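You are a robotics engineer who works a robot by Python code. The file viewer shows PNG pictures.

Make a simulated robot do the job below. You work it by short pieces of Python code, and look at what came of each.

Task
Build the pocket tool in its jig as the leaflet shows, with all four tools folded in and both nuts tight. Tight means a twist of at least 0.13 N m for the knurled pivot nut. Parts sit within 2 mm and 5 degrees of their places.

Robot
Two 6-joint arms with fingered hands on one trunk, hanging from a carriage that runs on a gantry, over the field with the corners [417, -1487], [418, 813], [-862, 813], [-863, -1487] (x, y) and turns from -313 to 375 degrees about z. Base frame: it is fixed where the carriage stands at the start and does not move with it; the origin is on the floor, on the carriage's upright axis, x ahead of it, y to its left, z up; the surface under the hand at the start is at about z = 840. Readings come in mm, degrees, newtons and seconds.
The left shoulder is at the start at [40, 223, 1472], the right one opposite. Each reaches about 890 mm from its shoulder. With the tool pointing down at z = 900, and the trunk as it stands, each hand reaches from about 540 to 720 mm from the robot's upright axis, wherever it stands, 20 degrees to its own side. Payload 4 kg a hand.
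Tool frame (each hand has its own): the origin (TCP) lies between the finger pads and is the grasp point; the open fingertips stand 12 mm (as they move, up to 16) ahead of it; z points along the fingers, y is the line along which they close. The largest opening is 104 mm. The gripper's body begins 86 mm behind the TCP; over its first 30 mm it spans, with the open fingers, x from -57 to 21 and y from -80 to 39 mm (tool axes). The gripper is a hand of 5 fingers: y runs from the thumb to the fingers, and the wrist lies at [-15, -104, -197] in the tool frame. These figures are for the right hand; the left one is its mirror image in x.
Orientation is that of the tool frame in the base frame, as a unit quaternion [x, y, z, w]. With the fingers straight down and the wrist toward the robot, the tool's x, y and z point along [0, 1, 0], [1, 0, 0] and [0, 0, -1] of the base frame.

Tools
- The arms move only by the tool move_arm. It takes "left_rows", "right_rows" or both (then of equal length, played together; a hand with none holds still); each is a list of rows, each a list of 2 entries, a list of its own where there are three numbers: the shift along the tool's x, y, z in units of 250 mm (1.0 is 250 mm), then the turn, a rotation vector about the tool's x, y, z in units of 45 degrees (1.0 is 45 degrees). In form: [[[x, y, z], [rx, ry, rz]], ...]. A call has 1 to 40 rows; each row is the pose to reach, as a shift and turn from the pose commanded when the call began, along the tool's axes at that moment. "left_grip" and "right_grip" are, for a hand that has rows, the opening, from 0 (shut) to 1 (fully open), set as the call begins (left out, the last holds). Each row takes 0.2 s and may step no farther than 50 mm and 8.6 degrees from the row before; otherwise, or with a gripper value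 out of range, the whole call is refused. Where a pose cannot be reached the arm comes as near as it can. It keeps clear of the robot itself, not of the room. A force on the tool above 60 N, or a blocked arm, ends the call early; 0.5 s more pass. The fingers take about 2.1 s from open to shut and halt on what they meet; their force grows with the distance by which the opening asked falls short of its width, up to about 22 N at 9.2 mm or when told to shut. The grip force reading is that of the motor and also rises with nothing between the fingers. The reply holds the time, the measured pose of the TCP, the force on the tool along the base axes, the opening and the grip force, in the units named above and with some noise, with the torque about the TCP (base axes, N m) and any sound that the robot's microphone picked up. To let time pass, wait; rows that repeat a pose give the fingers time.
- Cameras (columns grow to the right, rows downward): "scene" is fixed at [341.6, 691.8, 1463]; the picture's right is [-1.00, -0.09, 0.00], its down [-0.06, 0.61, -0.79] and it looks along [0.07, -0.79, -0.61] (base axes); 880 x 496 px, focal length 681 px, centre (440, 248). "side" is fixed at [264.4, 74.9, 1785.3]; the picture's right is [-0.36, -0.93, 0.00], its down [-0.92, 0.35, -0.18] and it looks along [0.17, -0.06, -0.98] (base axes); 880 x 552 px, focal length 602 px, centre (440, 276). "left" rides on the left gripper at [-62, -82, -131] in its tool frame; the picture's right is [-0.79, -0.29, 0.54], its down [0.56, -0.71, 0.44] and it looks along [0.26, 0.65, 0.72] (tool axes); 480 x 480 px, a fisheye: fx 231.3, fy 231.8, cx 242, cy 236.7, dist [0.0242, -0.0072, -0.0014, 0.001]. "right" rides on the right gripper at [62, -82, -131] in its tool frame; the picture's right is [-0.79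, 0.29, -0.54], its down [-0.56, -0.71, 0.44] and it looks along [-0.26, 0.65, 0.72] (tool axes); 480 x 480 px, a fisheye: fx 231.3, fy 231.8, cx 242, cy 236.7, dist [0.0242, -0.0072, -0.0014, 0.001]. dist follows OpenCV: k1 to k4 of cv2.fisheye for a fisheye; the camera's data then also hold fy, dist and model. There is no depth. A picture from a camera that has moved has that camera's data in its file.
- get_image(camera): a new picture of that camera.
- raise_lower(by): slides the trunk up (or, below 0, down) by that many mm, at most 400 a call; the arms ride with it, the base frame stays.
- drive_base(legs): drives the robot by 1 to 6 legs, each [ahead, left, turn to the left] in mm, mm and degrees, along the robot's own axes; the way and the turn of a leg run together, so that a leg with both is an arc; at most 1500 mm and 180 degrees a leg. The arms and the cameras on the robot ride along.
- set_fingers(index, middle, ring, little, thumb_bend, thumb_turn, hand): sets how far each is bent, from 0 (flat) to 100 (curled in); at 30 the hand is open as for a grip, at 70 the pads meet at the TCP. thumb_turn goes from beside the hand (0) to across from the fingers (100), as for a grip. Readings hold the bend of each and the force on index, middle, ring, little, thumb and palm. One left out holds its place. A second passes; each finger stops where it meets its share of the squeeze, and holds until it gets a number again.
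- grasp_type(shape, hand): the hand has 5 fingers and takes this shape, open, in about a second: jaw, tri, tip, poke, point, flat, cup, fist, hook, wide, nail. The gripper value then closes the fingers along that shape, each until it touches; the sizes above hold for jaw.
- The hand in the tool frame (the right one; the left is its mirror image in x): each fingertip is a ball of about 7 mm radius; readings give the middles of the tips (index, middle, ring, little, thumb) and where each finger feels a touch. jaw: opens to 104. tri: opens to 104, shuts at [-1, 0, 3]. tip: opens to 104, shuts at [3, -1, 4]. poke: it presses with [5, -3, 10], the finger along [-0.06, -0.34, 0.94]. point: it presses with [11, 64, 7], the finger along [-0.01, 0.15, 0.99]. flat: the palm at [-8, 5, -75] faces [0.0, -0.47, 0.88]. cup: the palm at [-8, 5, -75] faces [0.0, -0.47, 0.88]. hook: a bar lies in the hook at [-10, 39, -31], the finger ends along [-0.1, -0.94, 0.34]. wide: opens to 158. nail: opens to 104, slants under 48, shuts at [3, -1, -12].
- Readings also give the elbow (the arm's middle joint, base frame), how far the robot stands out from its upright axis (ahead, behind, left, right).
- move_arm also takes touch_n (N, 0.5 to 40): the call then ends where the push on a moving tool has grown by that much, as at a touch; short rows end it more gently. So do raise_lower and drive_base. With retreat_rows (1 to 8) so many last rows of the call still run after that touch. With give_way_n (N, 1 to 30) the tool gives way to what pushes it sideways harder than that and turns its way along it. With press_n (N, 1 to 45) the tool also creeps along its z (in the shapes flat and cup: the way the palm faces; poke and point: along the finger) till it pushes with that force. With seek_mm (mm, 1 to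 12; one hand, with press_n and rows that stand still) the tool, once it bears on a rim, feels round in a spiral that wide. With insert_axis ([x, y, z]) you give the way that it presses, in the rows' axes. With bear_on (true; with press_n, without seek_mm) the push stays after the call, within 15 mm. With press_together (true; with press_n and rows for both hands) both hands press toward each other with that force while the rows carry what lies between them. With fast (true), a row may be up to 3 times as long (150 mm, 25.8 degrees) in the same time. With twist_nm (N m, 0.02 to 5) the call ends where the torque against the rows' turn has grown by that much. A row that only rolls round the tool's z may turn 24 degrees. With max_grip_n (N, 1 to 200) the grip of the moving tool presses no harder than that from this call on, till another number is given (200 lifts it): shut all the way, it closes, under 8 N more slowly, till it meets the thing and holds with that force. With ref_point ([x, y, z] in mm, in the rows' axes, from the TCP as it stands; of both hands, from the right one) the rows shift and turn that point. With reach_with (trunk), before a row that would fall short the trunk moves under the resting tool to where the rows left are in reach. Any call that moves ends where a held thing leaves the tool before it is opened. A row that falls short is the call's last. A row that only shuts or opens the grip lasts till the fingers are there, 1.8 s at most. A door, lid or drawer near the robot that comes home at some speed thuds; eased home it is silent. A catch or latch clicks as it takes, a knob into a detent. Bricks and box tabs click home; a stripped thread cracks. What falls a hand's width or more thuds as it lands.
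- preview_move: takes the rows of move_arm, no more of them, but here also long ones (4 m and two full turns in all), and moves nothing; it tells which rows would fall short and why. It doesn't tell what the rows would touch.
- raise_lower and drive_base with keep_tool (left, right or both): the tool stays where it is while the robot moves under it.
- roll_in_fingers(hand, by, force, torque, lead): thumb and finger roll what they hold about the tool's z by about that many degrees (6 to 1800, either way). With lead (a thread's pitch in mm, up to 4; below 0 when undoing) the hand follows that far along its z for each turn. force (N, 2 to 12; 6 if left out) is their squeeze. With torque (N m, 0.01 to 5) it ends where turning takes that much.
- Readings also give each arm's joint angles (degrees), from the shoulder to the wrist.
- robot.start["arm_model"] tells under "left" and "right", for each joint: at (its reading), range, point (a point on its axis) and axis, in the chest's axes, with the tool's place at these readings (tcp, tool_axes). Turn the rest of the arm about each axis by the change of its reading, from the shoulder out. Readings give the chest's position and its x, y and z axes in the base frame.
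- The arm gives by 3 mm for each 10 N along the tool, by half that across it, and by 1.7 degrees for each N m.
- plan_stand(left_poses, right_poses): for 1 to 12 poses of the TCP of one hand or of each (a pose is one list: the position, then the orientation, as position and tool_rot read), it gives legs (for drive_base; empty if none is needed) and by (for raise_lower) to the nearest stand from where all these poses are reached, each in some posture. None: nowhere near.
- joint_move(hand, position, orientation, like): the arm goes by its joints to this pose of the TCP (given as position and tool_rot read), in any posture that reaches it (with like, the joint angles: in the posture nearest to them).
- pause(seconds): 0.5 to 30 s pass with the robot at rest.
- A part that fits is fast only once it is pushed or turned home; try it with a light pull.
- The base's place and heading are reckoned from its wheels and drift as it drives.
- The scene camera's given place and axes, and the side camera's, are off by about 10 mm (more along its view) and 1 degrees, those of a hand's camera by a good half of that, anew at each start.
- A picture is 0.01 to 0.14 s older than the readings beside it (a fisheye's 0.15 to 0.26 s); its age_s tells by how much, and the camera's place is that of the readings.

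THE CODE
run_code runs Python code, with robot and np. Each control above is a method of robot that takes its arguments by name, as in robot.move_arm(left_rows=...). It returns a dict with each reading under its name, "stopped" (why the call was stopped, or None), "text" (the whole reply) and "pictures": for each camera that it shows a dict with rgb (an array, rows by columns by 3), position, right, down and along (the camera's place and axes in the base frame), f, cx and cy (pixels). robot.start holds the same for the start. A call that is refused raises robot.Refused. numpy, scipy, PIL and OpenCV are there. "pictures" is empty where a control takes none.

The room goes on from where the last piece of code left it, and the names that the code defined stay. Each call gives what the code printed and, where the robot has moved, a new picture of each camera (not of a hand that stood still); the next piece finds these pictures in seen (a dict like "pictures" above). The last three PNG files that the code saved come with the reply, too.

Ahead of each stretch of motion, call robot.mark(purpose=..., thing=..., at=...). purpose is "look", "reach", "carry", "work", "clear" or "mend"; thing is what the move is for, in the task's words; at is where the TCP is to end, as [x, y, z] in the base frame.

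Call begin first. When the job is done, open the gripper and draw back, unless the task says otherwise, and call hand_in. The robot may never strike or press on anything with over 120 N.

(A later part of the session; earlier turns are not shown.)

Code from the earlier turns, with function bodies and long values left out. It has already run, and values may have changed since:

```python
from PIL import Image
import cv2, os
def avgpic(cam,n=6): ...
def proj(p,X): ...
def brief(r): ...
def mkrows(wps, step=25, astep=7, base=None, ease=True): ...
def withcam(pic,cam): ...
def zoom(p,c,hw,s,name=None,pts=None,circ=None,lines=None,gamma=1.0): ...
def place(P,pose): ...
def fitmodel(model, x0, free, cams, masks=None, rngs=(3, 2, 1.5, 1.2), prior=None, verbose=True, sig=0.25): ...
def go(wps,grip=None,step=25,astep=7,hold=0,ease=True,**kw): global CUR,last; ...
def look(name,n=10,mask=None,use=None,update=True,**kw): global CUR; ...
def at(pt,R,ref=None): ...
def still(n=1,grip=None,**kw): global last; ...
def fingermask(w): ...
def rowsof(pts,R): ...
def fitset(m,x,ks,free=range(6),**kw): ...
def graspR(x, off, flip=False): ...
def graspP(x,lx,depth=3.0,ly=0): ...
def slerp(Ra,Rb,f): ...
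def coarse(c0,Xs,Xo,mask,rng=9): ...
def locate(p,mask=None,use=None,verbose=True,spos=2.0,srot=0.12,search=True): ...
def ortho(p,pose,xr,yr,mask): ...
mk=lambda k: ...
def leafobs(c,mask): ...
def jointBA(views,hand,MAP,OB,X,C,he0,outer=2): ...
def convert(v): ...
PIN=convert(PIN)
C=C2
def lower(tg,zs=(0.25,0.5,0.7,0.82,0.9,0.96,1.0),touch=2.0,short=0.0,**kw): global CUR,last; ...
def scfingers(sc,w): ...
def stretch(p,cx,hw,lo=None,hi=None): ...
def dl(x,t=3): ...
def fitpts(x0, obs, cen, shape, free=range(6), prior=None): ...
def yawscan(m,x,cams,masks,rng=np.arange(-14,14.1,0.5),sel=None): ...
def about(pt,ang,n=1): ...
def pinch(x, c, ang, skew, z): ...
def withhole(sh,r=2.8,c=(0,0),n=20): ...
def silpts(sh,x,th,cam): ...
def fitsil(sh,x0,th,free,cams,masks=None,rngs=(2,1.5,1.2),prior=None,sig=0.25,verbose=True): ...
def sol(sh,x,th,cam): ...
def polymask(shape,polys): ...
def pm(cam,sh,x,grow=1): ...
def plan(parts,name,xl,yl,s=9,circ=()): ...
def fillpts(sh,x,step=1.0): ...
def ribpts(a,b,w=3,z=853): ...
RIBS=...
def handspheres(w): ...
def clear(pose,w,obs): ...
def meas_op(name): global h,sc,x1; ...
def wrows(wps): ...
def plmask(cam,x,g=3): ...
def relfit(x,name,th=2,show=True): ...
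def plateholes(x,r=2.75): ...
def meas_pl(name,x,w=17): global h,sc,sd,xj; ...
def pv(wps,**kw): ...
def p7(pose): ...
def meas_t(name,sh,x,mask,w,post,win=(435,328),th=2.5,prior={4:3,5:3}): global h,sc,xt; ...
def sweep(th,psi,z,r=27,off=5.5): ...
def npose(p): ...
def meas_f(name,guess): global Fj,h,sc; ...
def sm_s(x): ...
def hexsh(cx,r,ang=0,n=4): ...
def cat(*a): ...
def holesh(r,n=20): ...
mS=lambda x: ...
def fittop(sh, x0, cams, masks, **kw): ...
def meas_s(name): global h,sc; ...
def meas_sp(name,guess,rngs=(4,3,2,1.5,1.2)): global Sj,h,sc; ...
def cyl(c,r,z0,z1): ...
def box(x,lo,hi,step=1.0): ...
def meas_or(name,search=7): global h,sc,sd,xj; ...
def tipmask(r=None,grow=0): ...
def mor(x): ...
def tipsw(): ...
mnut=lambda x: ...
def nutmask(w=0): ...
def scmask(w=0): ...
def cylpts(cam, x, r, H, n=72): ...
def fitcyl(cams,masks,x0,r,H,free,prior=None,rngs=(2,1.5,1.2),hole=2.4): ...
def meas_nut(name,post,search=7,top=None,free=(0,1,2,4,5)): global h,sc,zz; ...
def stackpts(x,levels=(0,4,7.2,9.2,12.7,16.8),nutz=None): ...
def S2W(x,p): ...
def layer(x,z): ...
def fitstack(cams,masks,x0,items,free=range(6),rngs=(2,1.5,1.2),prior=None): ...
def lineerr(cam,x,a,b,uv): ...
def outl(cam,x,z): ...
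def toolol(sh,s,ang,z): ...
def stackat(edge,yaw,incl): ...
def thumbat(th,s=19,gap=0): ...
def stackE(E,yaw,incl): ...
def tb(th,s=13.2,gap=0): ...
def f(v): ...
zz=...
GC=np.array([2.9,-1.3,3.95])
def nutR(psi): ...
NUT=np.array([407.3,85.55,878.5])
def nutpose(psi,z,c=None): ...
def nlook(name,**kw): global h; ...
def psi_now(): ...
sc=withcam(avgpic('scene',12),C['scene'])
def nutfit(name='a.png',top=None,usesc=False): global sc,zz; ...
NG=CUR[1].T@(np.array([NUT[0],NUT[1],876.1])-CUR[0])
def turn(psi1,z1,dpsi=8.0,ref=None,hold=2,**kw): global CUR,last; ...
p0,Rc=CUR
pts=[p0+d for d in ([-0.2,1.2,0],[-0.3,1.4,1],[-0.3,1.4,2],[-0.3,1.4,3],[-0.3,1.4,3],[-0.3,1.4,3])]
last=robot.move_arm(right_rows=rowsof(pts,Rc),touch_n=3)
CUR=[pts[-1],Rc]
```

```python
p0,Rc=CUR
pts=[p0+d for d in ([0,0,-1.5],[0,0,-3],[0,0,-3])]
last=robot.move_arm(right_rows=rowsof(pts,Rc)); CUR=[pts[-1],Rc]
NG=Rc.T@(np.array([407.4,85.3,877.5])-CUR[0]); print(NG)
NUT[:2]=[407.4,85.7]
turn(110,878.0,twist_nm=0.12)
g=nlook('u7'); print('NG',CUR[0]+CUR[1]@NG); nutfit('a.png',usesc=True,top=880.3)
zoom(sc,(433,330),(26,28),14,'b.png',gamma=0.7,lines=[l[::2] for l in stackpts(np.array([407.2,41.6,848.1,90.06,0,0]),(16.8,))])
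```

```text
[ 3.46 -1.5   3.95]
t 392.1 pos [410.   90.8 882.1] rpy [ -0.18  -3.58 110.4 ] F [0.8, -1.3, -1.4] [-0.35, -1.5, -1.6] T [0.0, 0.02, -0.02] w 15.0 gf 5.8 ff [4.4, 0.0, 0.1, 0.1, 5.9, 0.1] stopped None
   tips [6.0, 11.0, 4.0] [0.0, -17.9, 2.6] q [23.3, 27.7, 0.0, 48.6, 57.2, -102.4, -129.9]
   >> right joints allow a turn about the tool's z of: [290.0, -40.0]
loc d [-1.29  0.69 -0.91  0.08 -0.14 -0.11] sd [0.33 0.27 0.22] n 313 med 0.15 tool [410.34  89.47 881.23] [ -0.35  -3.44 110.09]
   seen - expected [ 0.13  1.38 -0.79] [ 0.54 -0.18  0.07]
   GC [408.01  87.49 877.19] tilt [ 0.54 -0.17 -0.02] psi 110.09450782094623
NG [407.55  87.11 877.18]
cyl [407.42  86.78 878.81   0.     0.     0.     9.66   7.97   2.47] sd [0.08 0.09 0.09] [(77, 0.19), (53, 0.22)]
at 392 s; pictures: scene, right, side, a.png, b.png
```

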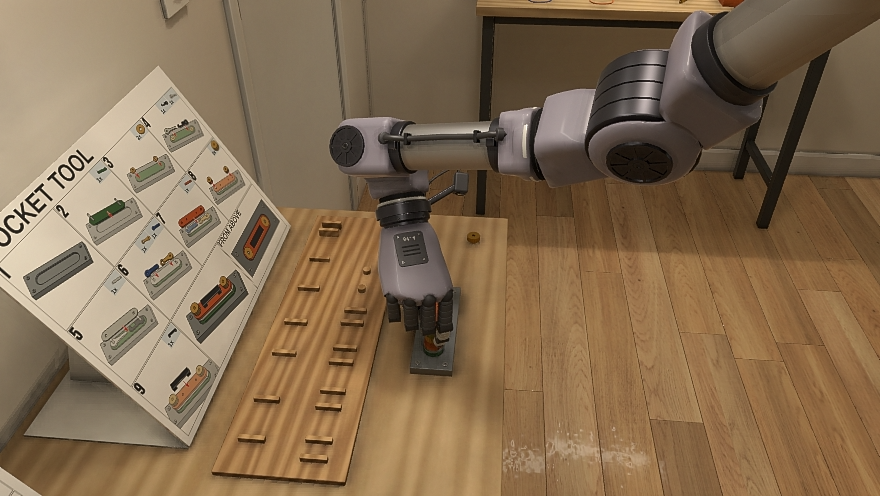

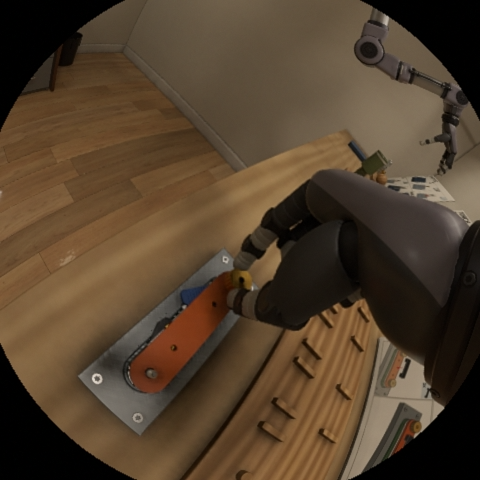

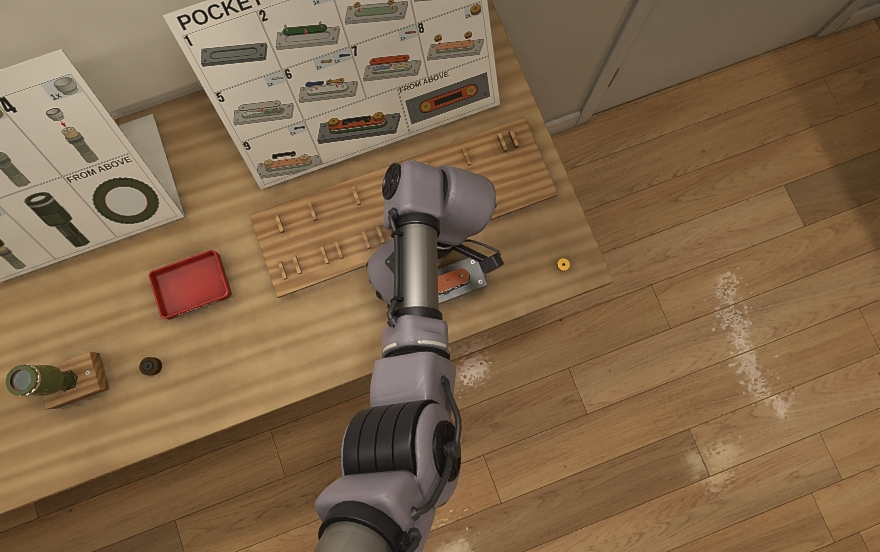

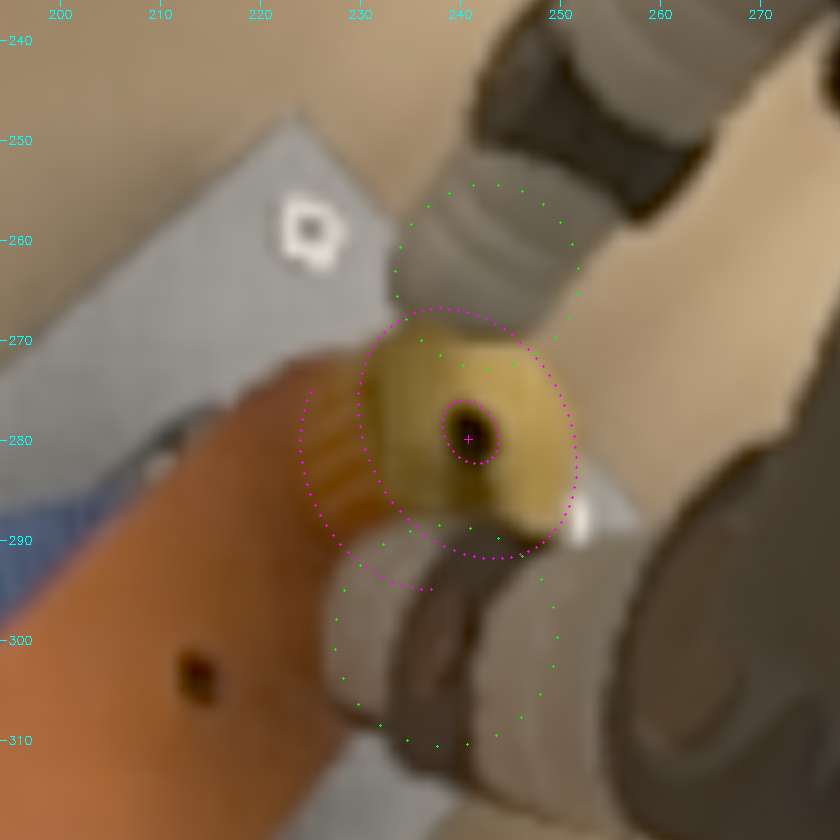

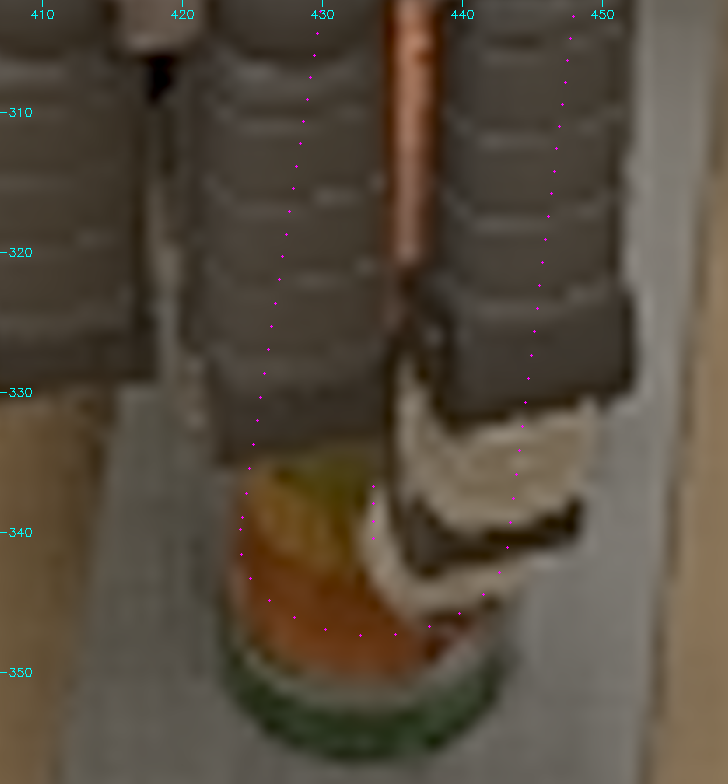

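```python
def regrip(psi,z,name,top,grip=6,usesc=False):
    global NUT,NG
    still(2,grip=28/104)
    turn(psi,z,dpsi=8.4,ref=GC)
    g=nlook(name); nutfit('a.png',top=top,usesc=usesc); NUT[:2]=zz[:2]
    err=np.r_[zz[:2]-g[:2],z-g[2]]; print('err',err)
    if np.abs(err).max()>0.9: go([nutpose(psi,z)],hold=1)
    still(5,grip=0.0,max_grip_n=grip)
    NG=CUR[1].T@(np.r_[NUT[:2],z]-CUR[0]); print('NG',NG)
NUT[:2]=[407.4,86.3]
regrip(-60,876.7,'u8',879.0)
turn(20,877.0,twist_nm=0.12)
g=nlook('u9'); print('NG',CUR[0]+CUR[1]@NG); nutfit('b.png',usesc=True,top=879.3)
zoom(sc,(433,330),(26,28),14,'c.png',gamma=0.7,lines=[l[::2] for l in stackpts(np.array([407.2,41.6,848.1,90.06,0,0]),(16.8,))])
```

```text
t 393.6 pos [410.1  91.2 882.4] rpy [ -0.15  -3.47 110.29] F [0.1, -0.4, 0.2] [0.19, -0.62, -0.46] T [0.05, -0.02, 0.01] w 28.1 gf 0.0 ff [0.0, 0.1, 0.0, 0.0, 0.0, 0.1] stopped None
   tips [6.6, 20.2, 3.8] [-0.2, -21.7, 3.0] q [23.2, 27.7, 0.0, 48.8, 57.2, -102.5, -129.7]
   >> right joints allow a turn about the tool's z of: [290.0, -40.0]
   touch None
t 398.9 pos [404.7  85.7 881.3] rpy [ -0.42  -2.86 -59.72] F [-0.1, -0.1, 0.3] [-0.12, -0.27, 0.13] T [0.02, -0.01, 0.04] w 27.3 gf 0.0 ff [0.1, 0.0, 0.0, 0.1, 0.1, 0.1] stopped None
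   tips [6.6, 20.2, 3.8] [-0.2, -21.7, 3.0] q [-10.9, 11.5, 0.0, 87.3, -27.9, -60.2, 73.8]
   >> right joints allow a turn about the tool's z of: [120.0, -220.0]
loc d [-0.2  -1.37  0.92 -0.14  0.    0.01] sd [0.33 0.31 0.37] n 344 med 0.38 tool [405.24  84.3  881.71] [ -0.43  -2.93 -59.87]
   seen - expected [-0.2  0.4  1. ] [-0.15  0.41  0.11]
   GC [407.17  86.69 877.68] tilt [-0.15  0.41 -0.02] psi -59.865573360901784
cyl [408.28  86.48 879.     0.     0.     0.     9.66   7.97   2.47] sd [0.06 0.06] [(101, 0.17)]
err [ 1.11 -0.21 -0.98]
t 399.3 pos [406.7  83.9 881.7] rpy [  0.    -3.08 -59.98] F [-0.8, 0.4, 0.3]  T [0.02, 0.0, -0.03] w 27.3 gf 0.0 ff [0.0, 0.1, 0.1, 0.0, 0.0, 0.0] stopped None
   tips [6.6, 20.2, 3.8] [-0.2, -21.7, 3.0] q [-10.9, 11.5, 0.0, 87.2, -28.1, -59.7, 74.3]
   >> right joints allow a turn about the tool's z of: [120.0, -220.0]
t 401.2 pos [406.5  83.9 881.6] rpy [  0.    -3.08 -59.98] F [0.1, 0.2, 0.0] [-0.05, -0.04, 0.17] T [-0.01, -0.01, 0.0] w 13.2 gf 6.1 ff [5.5, 0.0, 0.1, 0.0, 5.7, 0.0] stopped None
   tips [7.9, 12.2, 4.2] [-1.3, -16.6, 2.9] q [-11.0, 11.5, 0.0, 87.2, -28.1, -59.7, 74.3]
   >> right joints allow a turn about the tool's z of: [120.0, -220.0]
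   touch [[6.1, 8.3, 4.0], None, None, None, [-0.7, -10.7, 2.9]]
NG [ 2.9  -1.3   3.95]
t 404.1 pos [409.3  84.4 881.7] rpy [ 0.01 -3.21 19.88] F [0.2, 0.1, 0.1] [0.21, 0.2, 0.07] T [-0.05, 0.0, 0.0] w 12.8 gf 6.2 ff [5.6, 0.0, 0.0, 0.0, 5.7, 0.1] stopped None
   tips [7.9, 12.2, 4.2] [-0.5, -16.5, 3.8] q [-16.1, 35.8, 0.0, 91.7, 55.7, -38.5, -31.3]
   >> right joints allow a turn about the tool's z of: [200.0, -140.0]
loc d [-0.36 -0.86  0.79  0.04 -0.04  0.04] sd [0.35 0.28 0.26] n 392 med 0.14 tool [409.93  83.38 880.45] [-0.26 -3.03 19.97]
   seen - expected [-0.36 -0.75 -0.56] [-0.23 -0.12 -0.04]
   GC [407.93  85.72 876.43] tilt [-0.23 -0.12 -0.01] psi 19.97147293048559
NG [407.93  85.72 876.43]
cyl [407.63  86.26 879.94   0.     0.     0.     9.66   7.97   2.47] sd [0.12 0.1  0.16] [(72, 0.29), (86, 0.17)]
at 404 s; pictures: scene, right, side, a.png, b.png, c.png
```

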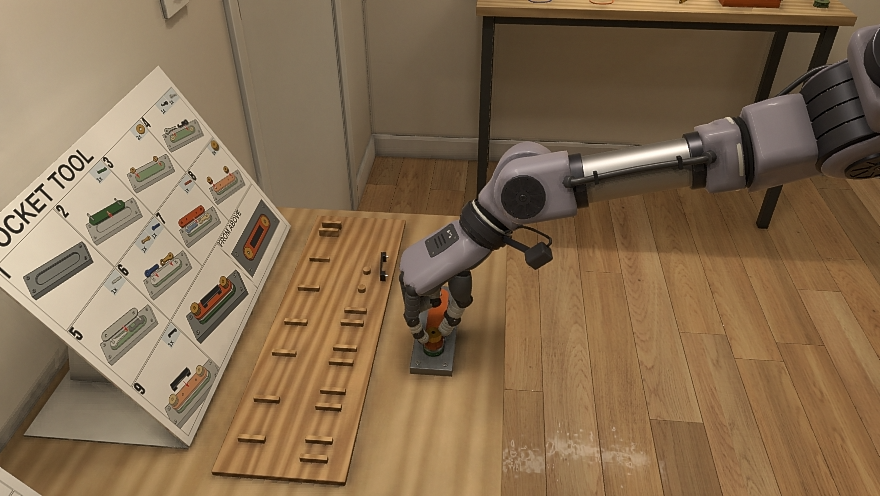

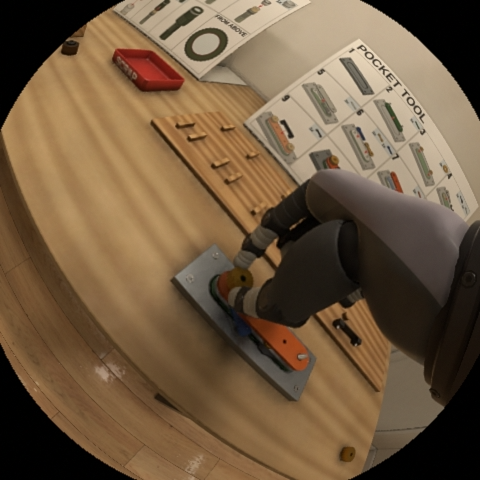

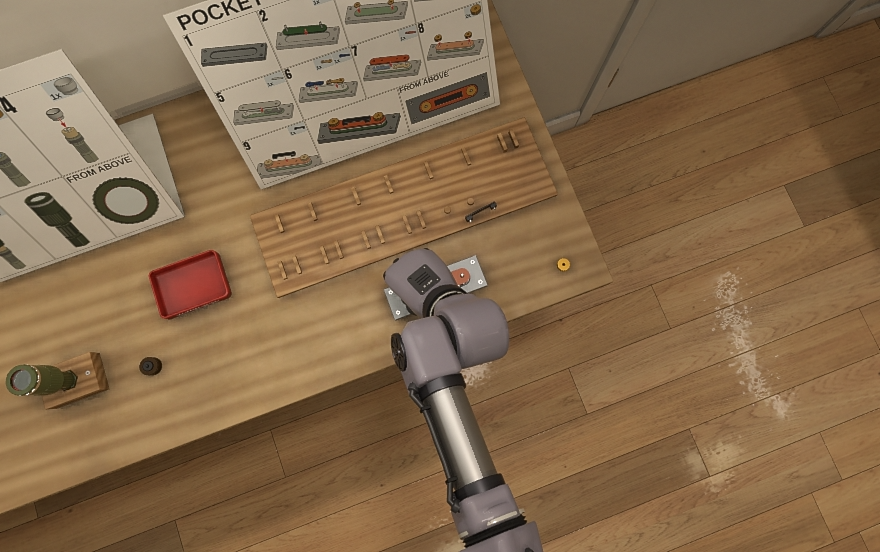

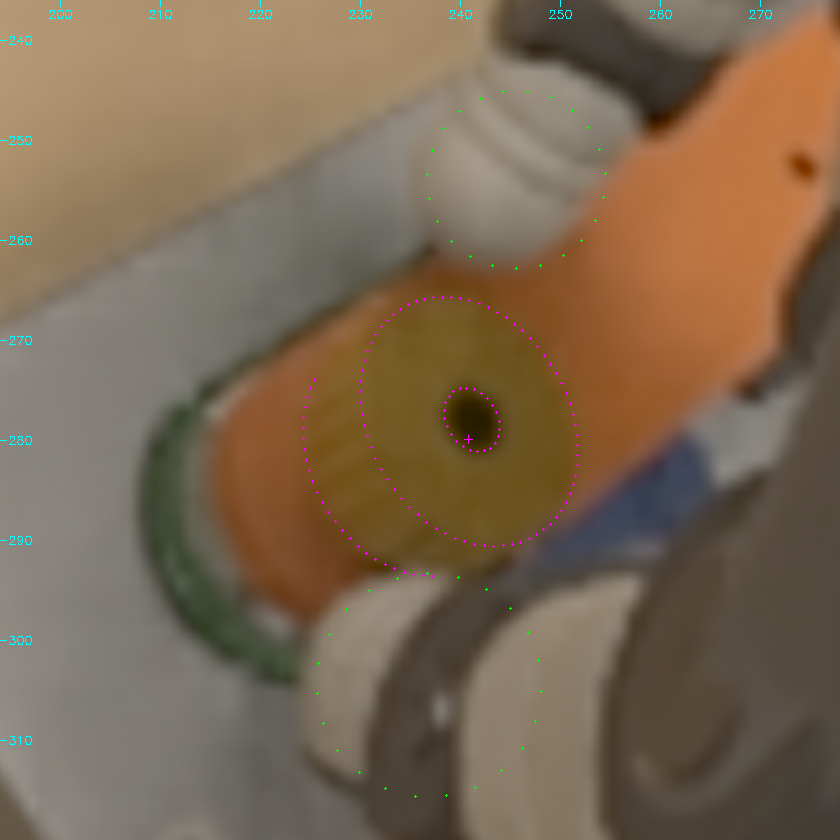

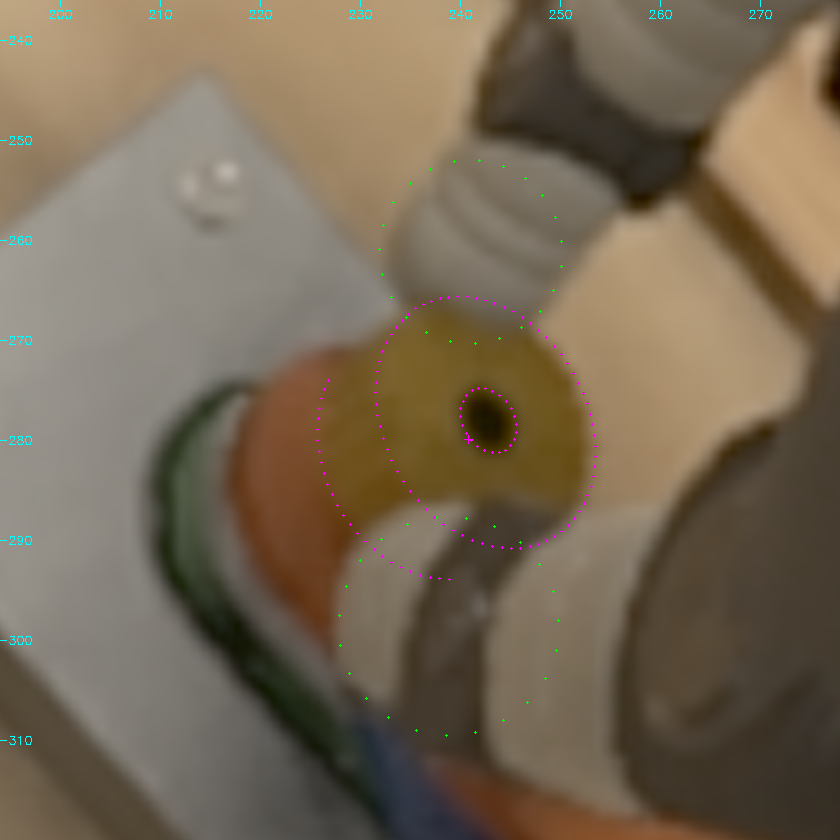

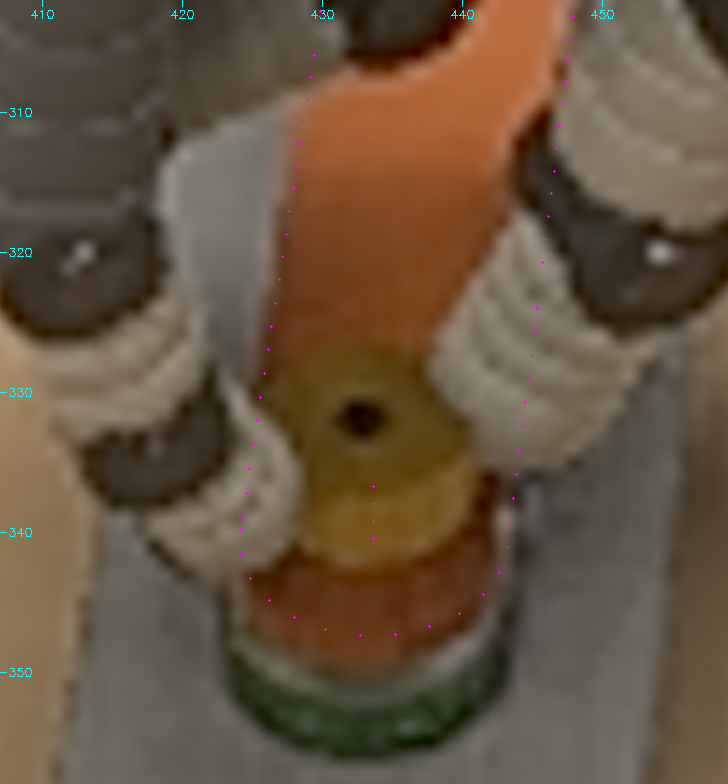

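```python
p0,Rc=CUR
pts=[p0+d for d in ([0,0,1],[0,0,2],[0,0,3],[0,0,3],[0,0,3])]
last=robot.move_arm(right_rows=rowsof(pts,Rc),touch_n=3); brief(last); CUR=[pts[-1],Rc]
sc0=sc
g=nlook('u10'); print('NG',CUR[0]+CUR[1]@NG); nutfit('a.png',usesc=True,top=882.8)
Image.fromarray(np.hstack([zoom(s_,(433,336),(18,24),14,None,gamma=0.7) for s_ in (sc0,sc)])).save('b.png')
```

```text
t 405.2 pos [409.   83.6 884.3] rpy [ 0.08 -3.31 19.88] F [0.1, 0.0, -0.1] [0.2, 0.03, -0.46] T [-0.04, 0.01, 0.02] w 12.8 gf 5.8 ff [5.6, 0.0, 0.1, 0.0, 5.8, 0.0] stopped None
   tips [7.9, 12.2, 4.2] [-0.5, -16.5, 3.8] q [-16.3, 36.0, 0.0, 92.3, 55.5, -38.6, -30.6]
   >> right joints allow a turn about the tool's z of: [200.0, -140.0]
loc d [-0.46  0.5  -0.01 -0.05 -0.02 -0.  ] sd [0.34 0.27 0.22] n 389 med 0.15 tool [409.93  83.14 882.71] [ 0.01 -3.08 19.92]
   seen - expected [-0.01 -0.24 -0.75] [ 0.27  0.05 -0.04]
   GC [407.92  85.5  878.69] tilt [ 0.03 -0.07  0.  ] psi 19.919142676562814
NG [407.92  85.5  878.69]
cyl [407.78  86.03 881.74   0.     0.     0.     9.66   7.97   2.47] sd [0.12 0.1  0.15] [(69, 0.23), (86, 0.1)]
at 405 s; pictures: scene, side, a.png, b.png
```

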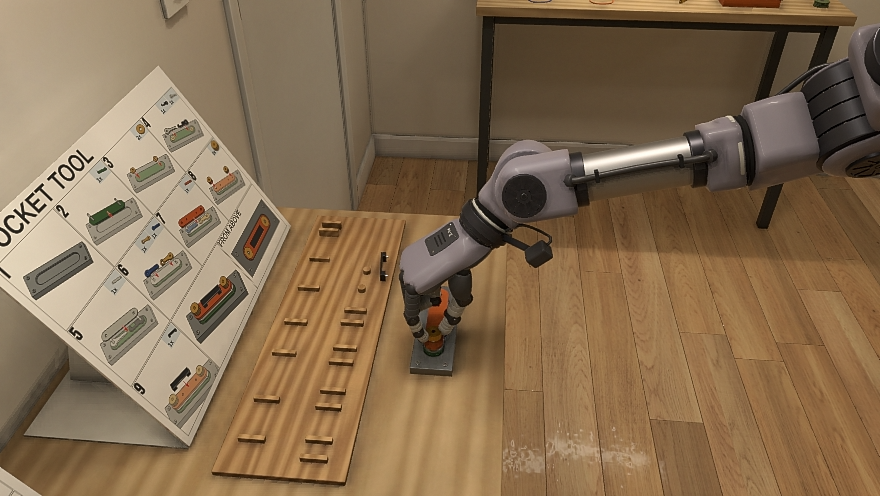

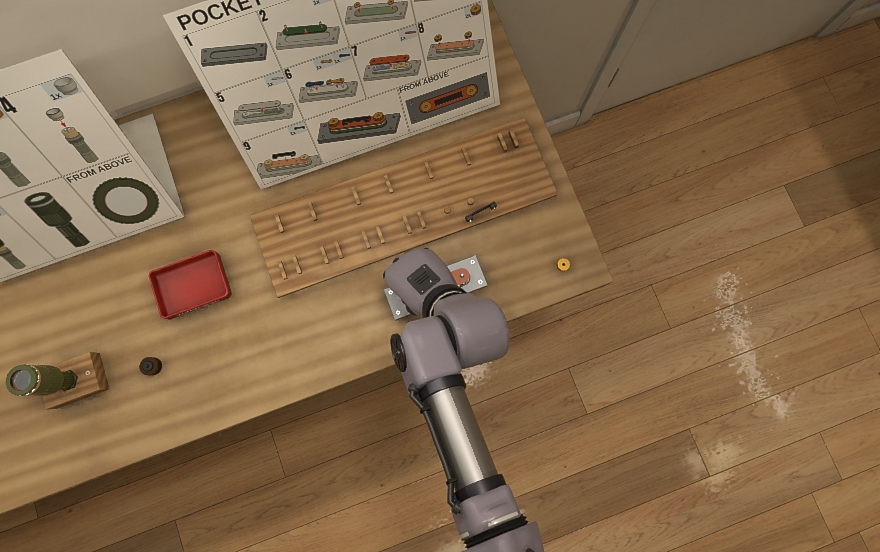

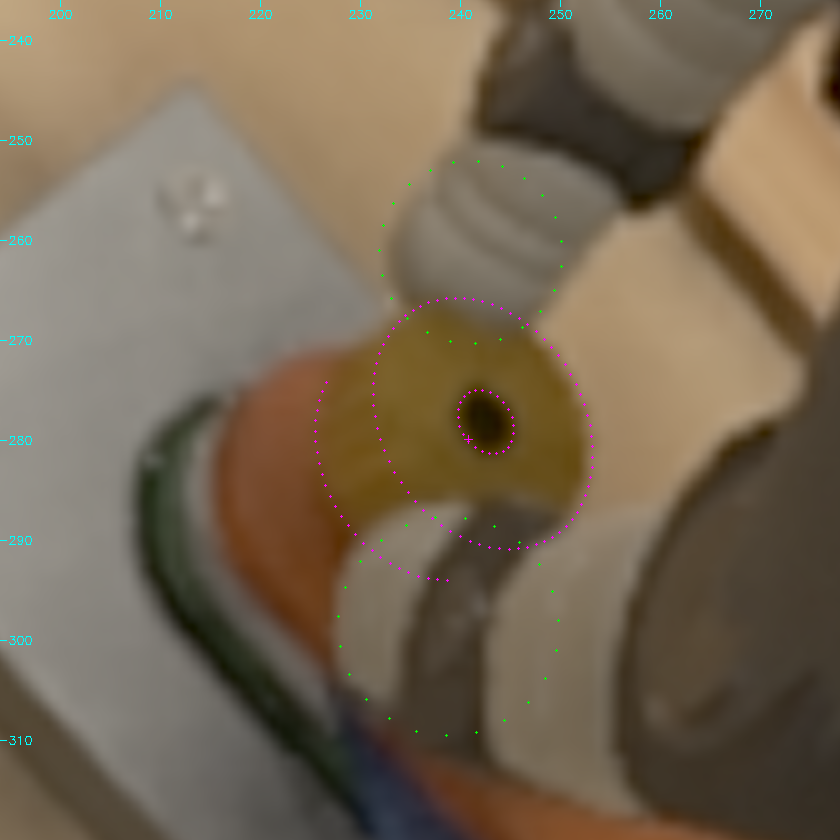

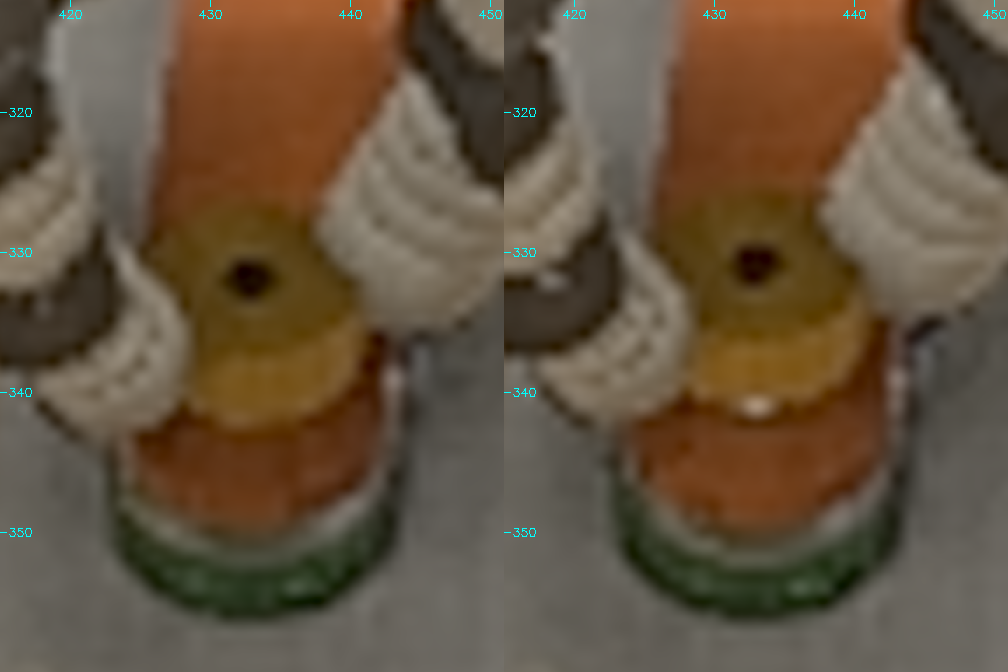

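```python
p0,Rc=CUR
Rd=nutR(-5)
dn=at([372,-95,851.2],Rd,ref=GC)
wps=[(p0+[0,0,4],Rc),(p0+[0,0,12],Rc),(p0+[-3,-12,22],slerp(Rc,Rd,0.1)),(dn[0]+[10,45,48],slerp(Rc,Rd,0.85)),(dn[0]+[1,5,26],Rd),(dn[0]+[0,0,7],Rd)]
pv(wps+[dn])
robot.mark(purpose='mend',thing='knurled nut',at=dn[0].tolist())
rows=wrows(wps[:2])+[r for r in mkrows(wps[1:],step=20,base=CUR) if np.linalg.norm(r[0])*250>18]
last=robot.move_arm(right_rows=rows); brief(last); CUR=[wps[-1][0],Rd]
pts=[dn[0]+[0,0,z] for z in (4.5,2.5,1.2,0.2,-0.6,-1.3,-1.3)]
last=robot.move_arm(right_rows=rowsof(pts,Rd),touch_n=1.8); brief(last); CUR=[pts[3],Rd]
g=nlook('u11')
from scipy.cluster.hierarchy import fclusterdata
lab=fclusterdata(RIBS[:,:2],4,criterion='distance')
for k in np.unique(lab):
    P=RIBS[lab==k]; print(P.min(0).round(1),P.max(0).round(1))
```

```text
t 408.5 pos [371.5 -97.1 863.3] rpy [ 0.13 -3.08 -4.71] F [-0.4, 0.0, -0.2]  T [0.01, 0.0, -0.04] w 12.2 gf 5.6 ff [5.9, 0.1, 0.0, 0.1, 5.9, 0.1] stopped None
   tips [7.9, 12.2, 4.2] [-0.5, -16.5, 3.8] q [-13.3, 46.5, 0.0, 68.0, 74.3, -24.6, -30.3]
   >> right joints allow a turn about the tool's z of: [0.0, 0.0]
t 410.0 pos [371.7 -96.9 855.8] rpy [-0.04 -3.08 -4.7 ] F [1.0, -0.2, -0.3]  T [0.01, -0.02, -0.04] w 11.4 gf 5.9 ff [6.0, 0.0, 0.0, 0.0, 6.0, 0.0] stopped None
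   tips [7.9, 12.2, 4.2] [-0.5, -16.5, 3.8] q [-11.8, 45.5, 0.0, 65.8, 75.6, -24.8, -33.3]
   >> right joints allow a turn about the tool's z of: [0.0, 0.0]
loc d [ 1.19 -0.31  0.73 -0.13 -0.08  0.05] sd [0.26 0.24 0.39] n 422 med 0.18 tool [372.56 -98.96 855.22] [-0.23 -3.11 -4.65]
   seen - expected [-0.28 -0.98 -0.2 ] [-0.24 -0.09  0.34]
   GC [371.71 -96.   851.19] tilt [-0.24 -0.09 -0.01] psi -4.650359491726931
[504.3 113.8 853. ] [534.2 120.9 853. ]
[503.6  91.4 853. ] [535.4  98.6 853. ]
[504.4 184.6 853. ] [533.5 191.9 853. ]
[504.8 159.8 853. ] [536.8 168.1 853. ]
at 410 s; pictures: scene, right, side
```

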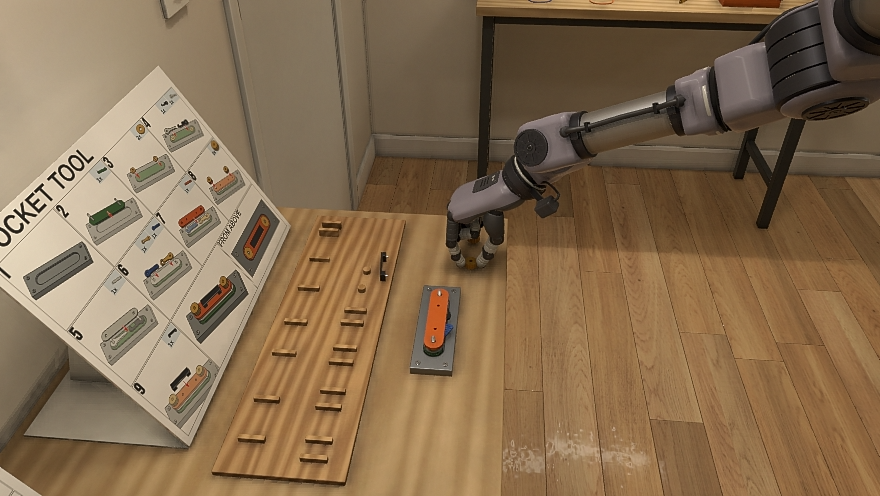

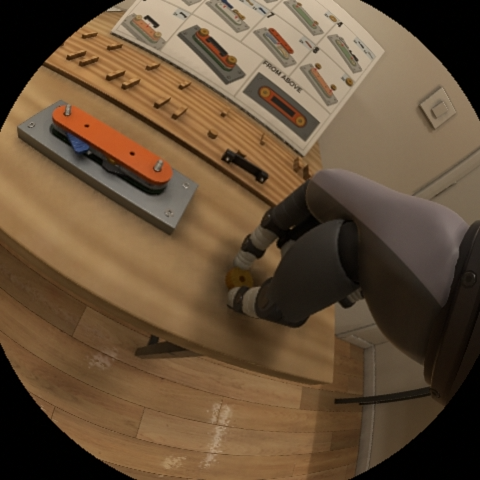

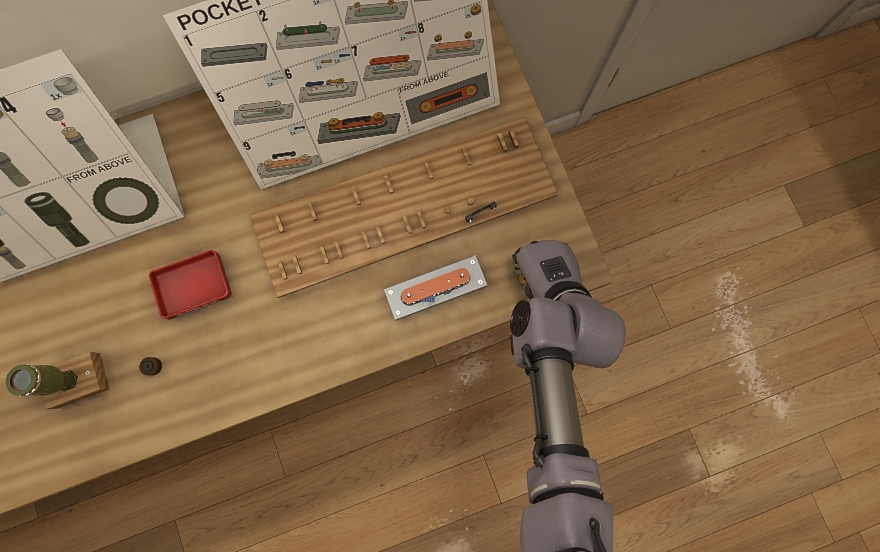

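```python
sc=withcam(avgpic('scene',24),C['scene']); sd=withcam(avgpic('side',32),C['side'])
def topdown(cam,x0,x1,y0,y1,z,s=4,gamma=0.8):
    ys=np.arange(y1,y0,-1/s); xs=np.arange(x1,x0,-1/s); Yg,Xg=np.meshgrid(ys,xs)
    U=proj(cam,np.c_[Xg.ravel(),Yg.ravel(),np.full(Xg.size,z)]).reshape(*Xg.shape,2).astype(np.float32)
    src=cam['f32'] if cam.get('f32') is not None else cam['rgb'].astype(np.float32)
    im=cv2.remap(src,U[...,0],U[...,1],cv2.INTER_CUBIC); im=(np.clip(im/255,0,1)**gamma*255).astype(np.uint8).copy()
    for y in range(int(np.ceil(y0/10)*10),int(y1),10): u=int((y1-y)*s); cv2.line(im,(u,0),(u,6),(0,255,255),1); (y%20==0) and cv2.putText(im,str(y),(u-10,18),0,0.4,(0,255,255),1)
    for x in range(int(np.ceil(x0/10)*10),int(x1),10): v=int((x1-x)*s); cv2.line(im,(0,v),(6,v),(0,255,255),1); cv2.putText(im,str(x),(8,v+4),0,0.4,(0,255,255),1)
    return im
Image.fromarray(np.vstack([topdown(sd,480,625,-110,210,853.2),topdown(sc,480,625,-110,210,853.2)])).save('a.png')
p0,Rc=CUR
last=robot.move_arm(right_rows=rowsof([p0+[0,0,-0.7],p0+[0,0,-1.2],p0+[0,0,-1.2]],Rc),touch_n=2); brief(last); CUR=[p0+[0,0,-1.2],Rc]
still(2,grip=28/104)
Oj=np.array([407.2,41.9,864.89,90,0,0,88.14,11.96])
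gp,gR=pinch(Oj,(-3,0),-90,9.5,-2.4)
p0,Rc=CUR; hov=at(gp+[0,0,42],gR)
robot.mark(purpose='mend',thing='orange scale',at=at(gp,gR)[0].tolist())
go([(p0+[0,0,14],Rc),(p0+[4,14,36],Rc),(hov[0]+[-6,-30,2],gR),hov],step=20)
last=robot.grasp_type(shape='nail',hand='right'); brief(last)
```

```text
t 410.8 pos [371.7 -97.5 853.1] rpy [-0.04 -3.08 -4.7 ] F [-0.3, 0.1, -0.6]  T [-0.01, -0.03, -0.01] w 11.4 gf 6.0 ff [6.1, 0.0, 0.0, 0.0, 6.0, 0.0] stopped None
   tips [7.9, 12.2, 4.2] [-0.5, -16.5, 3.8] q [-11.6, 45.3, 0.0, 65.5, 75.8, -24.9, -33.7]
   >> right joints allow a turn about the tool's z of: [0.0, 0.0]
t 412.4 pos [371.8 -97.5 853.2] rpy [-0.04 -3.08 -4.7 ] F [-0.1, -0.1, 1.0] [0.08, 0.18, -0.06] T [-0.03, 0.0, -0.02] w 26.0 gf 0.0 ff [0.0, 0.0, 0.1, 0.0, 0.1, 0.0] stopped None
   tips [6.4, 20.2, 4.6] [0.3, -21.5, 2.7] q [-11.6, 45.3, 0.0, 65.5, 75.8, -24.9, -33.7]
   >> right joints allow a turn about the tool's z of: [0.0, 0.0]
   touch None
t 414.9 pos [408.7  34.6 901.4] rpy [ 0.09 -0.07 -9.98] F [0.4, -0.2, -0.6]  T [0.01, 0.01, 0.0] w 25.8 gf 0.2 ff [0.0, 0.1, 0.1, 0.0, 0.0, 0.1] stopped None
   tips [6.4, 20.2, 4.6] [0.3, -21.5, 2.7] q [-18.0, 34.6, 0.0, 93.1, 23.2, -38.5, 17.5]
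   >> right joints allow a turn about the tool's z of: [180.0, -160.0]
t 415.8 pos [408.9  34.7 901.4] rpy [ 0.09 -0.07 -9.98] F [0.1, 1.1, -1.0]  T [0.0, -0.02, 0.02] w 94.6 gf 0.1 ff [0.0, 0.0, 0.0, 0.0, 0.0, 0.0] stopped None
   tips [11.0, 58.6, 3.1] [0.0, -58.3, 2.1] q [-18.0, 34.6, 0.0, 93.1, 23.3, -38.5, 17.5]
at 416 s; pictures: scene, right, side, a.png
```

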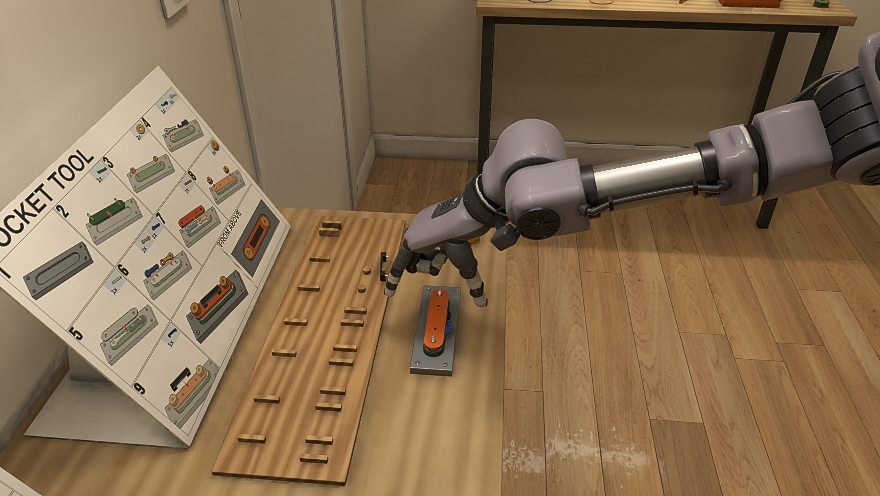

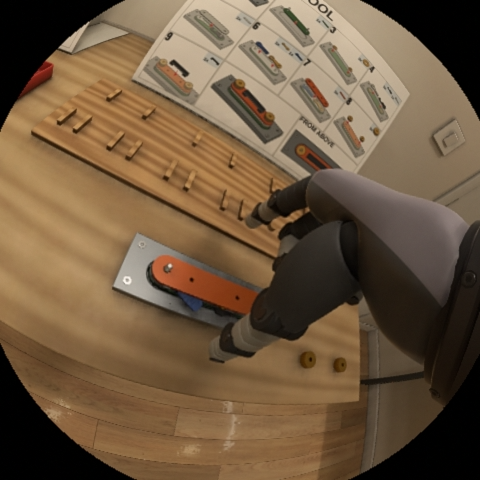

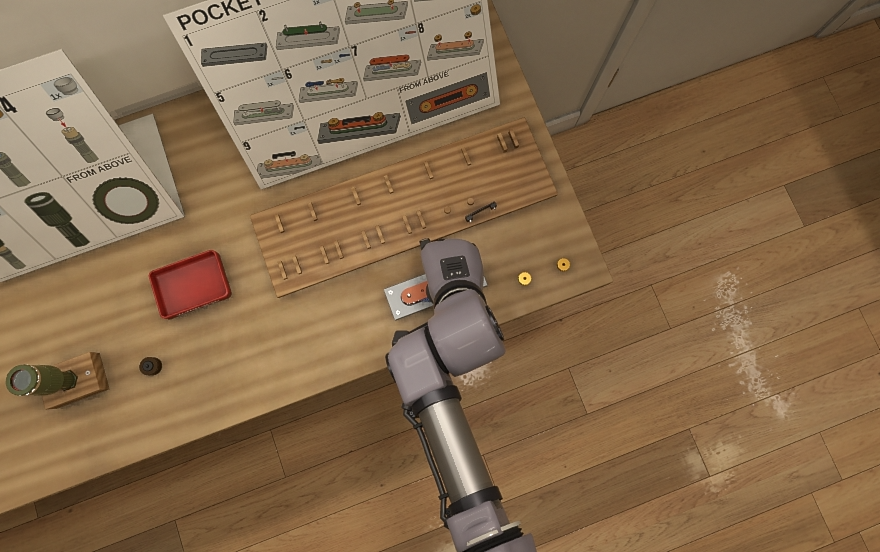

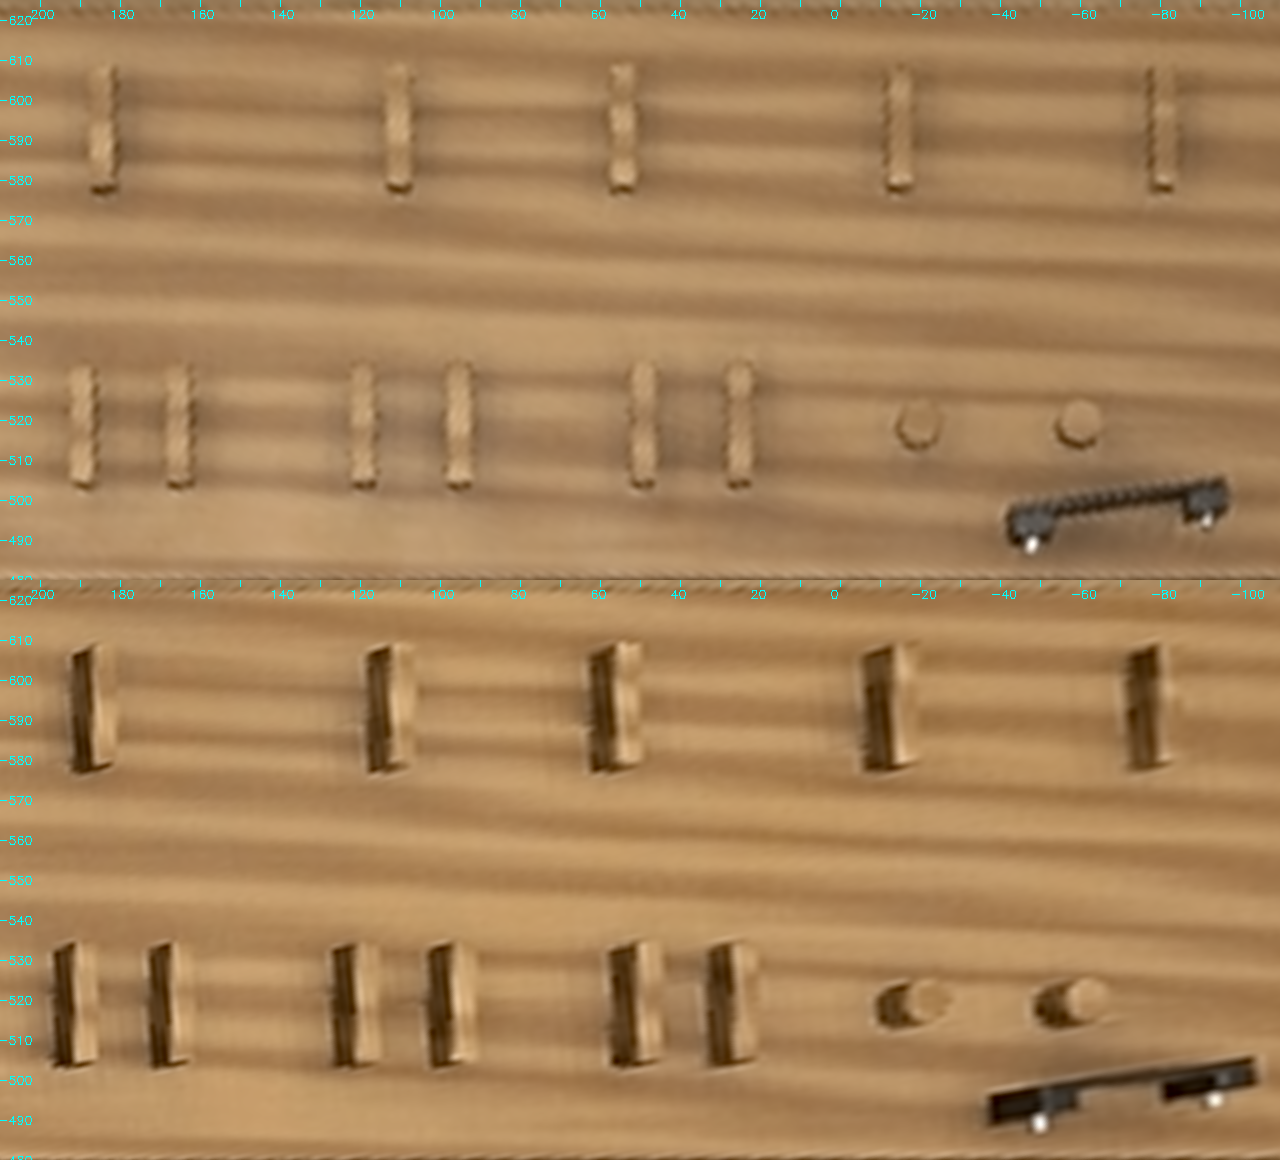

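```python
go([at(gp+[0,0,16],gR)],grip=27/104,step=4,hold=2)
LMs=fingermask(27)
h=look('r1',12,LMs); sc=withcam(avgpic('scene',16),C['scene']); sd=withcam(avgpic('side',16),C['side'])
sdm=polymask((552,880),[[(419,240),(480,240),(485,290),(480,330),(431,330),(422,290)]])
Oj=fitmodel(mor,Oj,range(6),[h,sc,sd],[LMs,scfingers(sc,27),sdm],rngs=(2,1.5,1.2))
Oj[4:6]=0
gp,gR=pinch(Oj,(-3,0),-90,9.5,-2.4); gp2=gp-gR@np.array([0,0.8,0]); P=at(gp2,gR)
pts=[P[0]+[0,0,dz] for dz in (11,6.5,3,1,0,0,0)]
last=robot.move_arm(right_rows=rowsof(pts,gR),touch_n=2.5); brief(last); CUR=[pts[-1],gR]
h=look('r2',12,LMs); sc=withcam(avgpic('scene',12),C['scene']); print('PIN',CUR[0]+CUR[1]@PIN,'want',gp2)
zoom(h,(230,280),(70,55),7,'a.png',gamma=0.7,lines=[place(plateholes(Oj)[0],Oj)],pts=[CUR[0]+CUR[1]@PIN])
zoom(sc,(438,320),(40,40),11,'b.png',gamma=0.7,lines=[place(plateholes(Oj)[0],Oj)],pts=[CUR[0]+CUR[1]@PIN])
```

```text
t 420.2 pos [408.5  34.2 876.2] rpy [ 0.09 -0.07 -9.98] F [0.2, -0.1, -0.5] [-0.25, 0.08, -0.33] T [0.02, -0.01, 0.01] w 27.3 gf 0.1 ff [0.0, 0.1, 0.1, 0.1, 0.1, 0.0] stopped None
   tips [7.4, 19.3, -11.6] [1.4, -21.5, -13.4] q [-15.7, 31.6, 0.0, 87.8, 23.6, -36.0, 13.3]
   >> right joints allow a turn about the tool's z of: [180.0, -110.0]
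loc d [ 1.02  0.41 -1.43 -0.   -0.03  0.05] sd [0.32 0.29 0.29] n 396 med 0.15 tool [409.5   34.57 875.43] [ -0.12   0.1  -10.02]
   seen - expected [1.03 1.34 0.84] [-0.11  0.12 -0.52]
fit [408.1   42.07 865.14  90.45  -0.07  -0.72  88.14  11.96] sd [0.05 0.08 0.12 0.09 0.15 0.41] [(146, 0.16), (212, 0.17), (83, 0.21)]
t 421.8 pos [410.2  34.8 857.2] rpy [ 0.09 -0.07 -8.92] F [0.0, 0.7, -0.4] [0.24, 0.22, 0.02] T [-0.02, 0.01, 0.01] w 27.3 gf 0.0 ff [0.1, 0.1, 0.1, 0.0, 0.0, 0.0] stopped None
   tips [8.0, 19.4, -12.3] [1.0, -22.2, -11.7] q [-14.0, 30.2, 0.0, 83.9, 25.8, -34.0, 8.4]
   >> right joints allow a turn about the tool's z of: [170.0, -100.0]
loc d [-1.12 -0.12 -0.26  0.02 -0.08  0.02] sd [0.31 0.26 0.28] n 375 med 0.15 tool [409.36  33.92 858.21] [-0.09  0.07 -8.76]
   seen - expected [ 0.71  0.38 -0.62] [-0.08  0.08  0.29]
PIN [408.02  39.58 862.11] want [407.33  39.2  862.74]
at 422 s; pictures: scene, right, side, a.png, b.png
```

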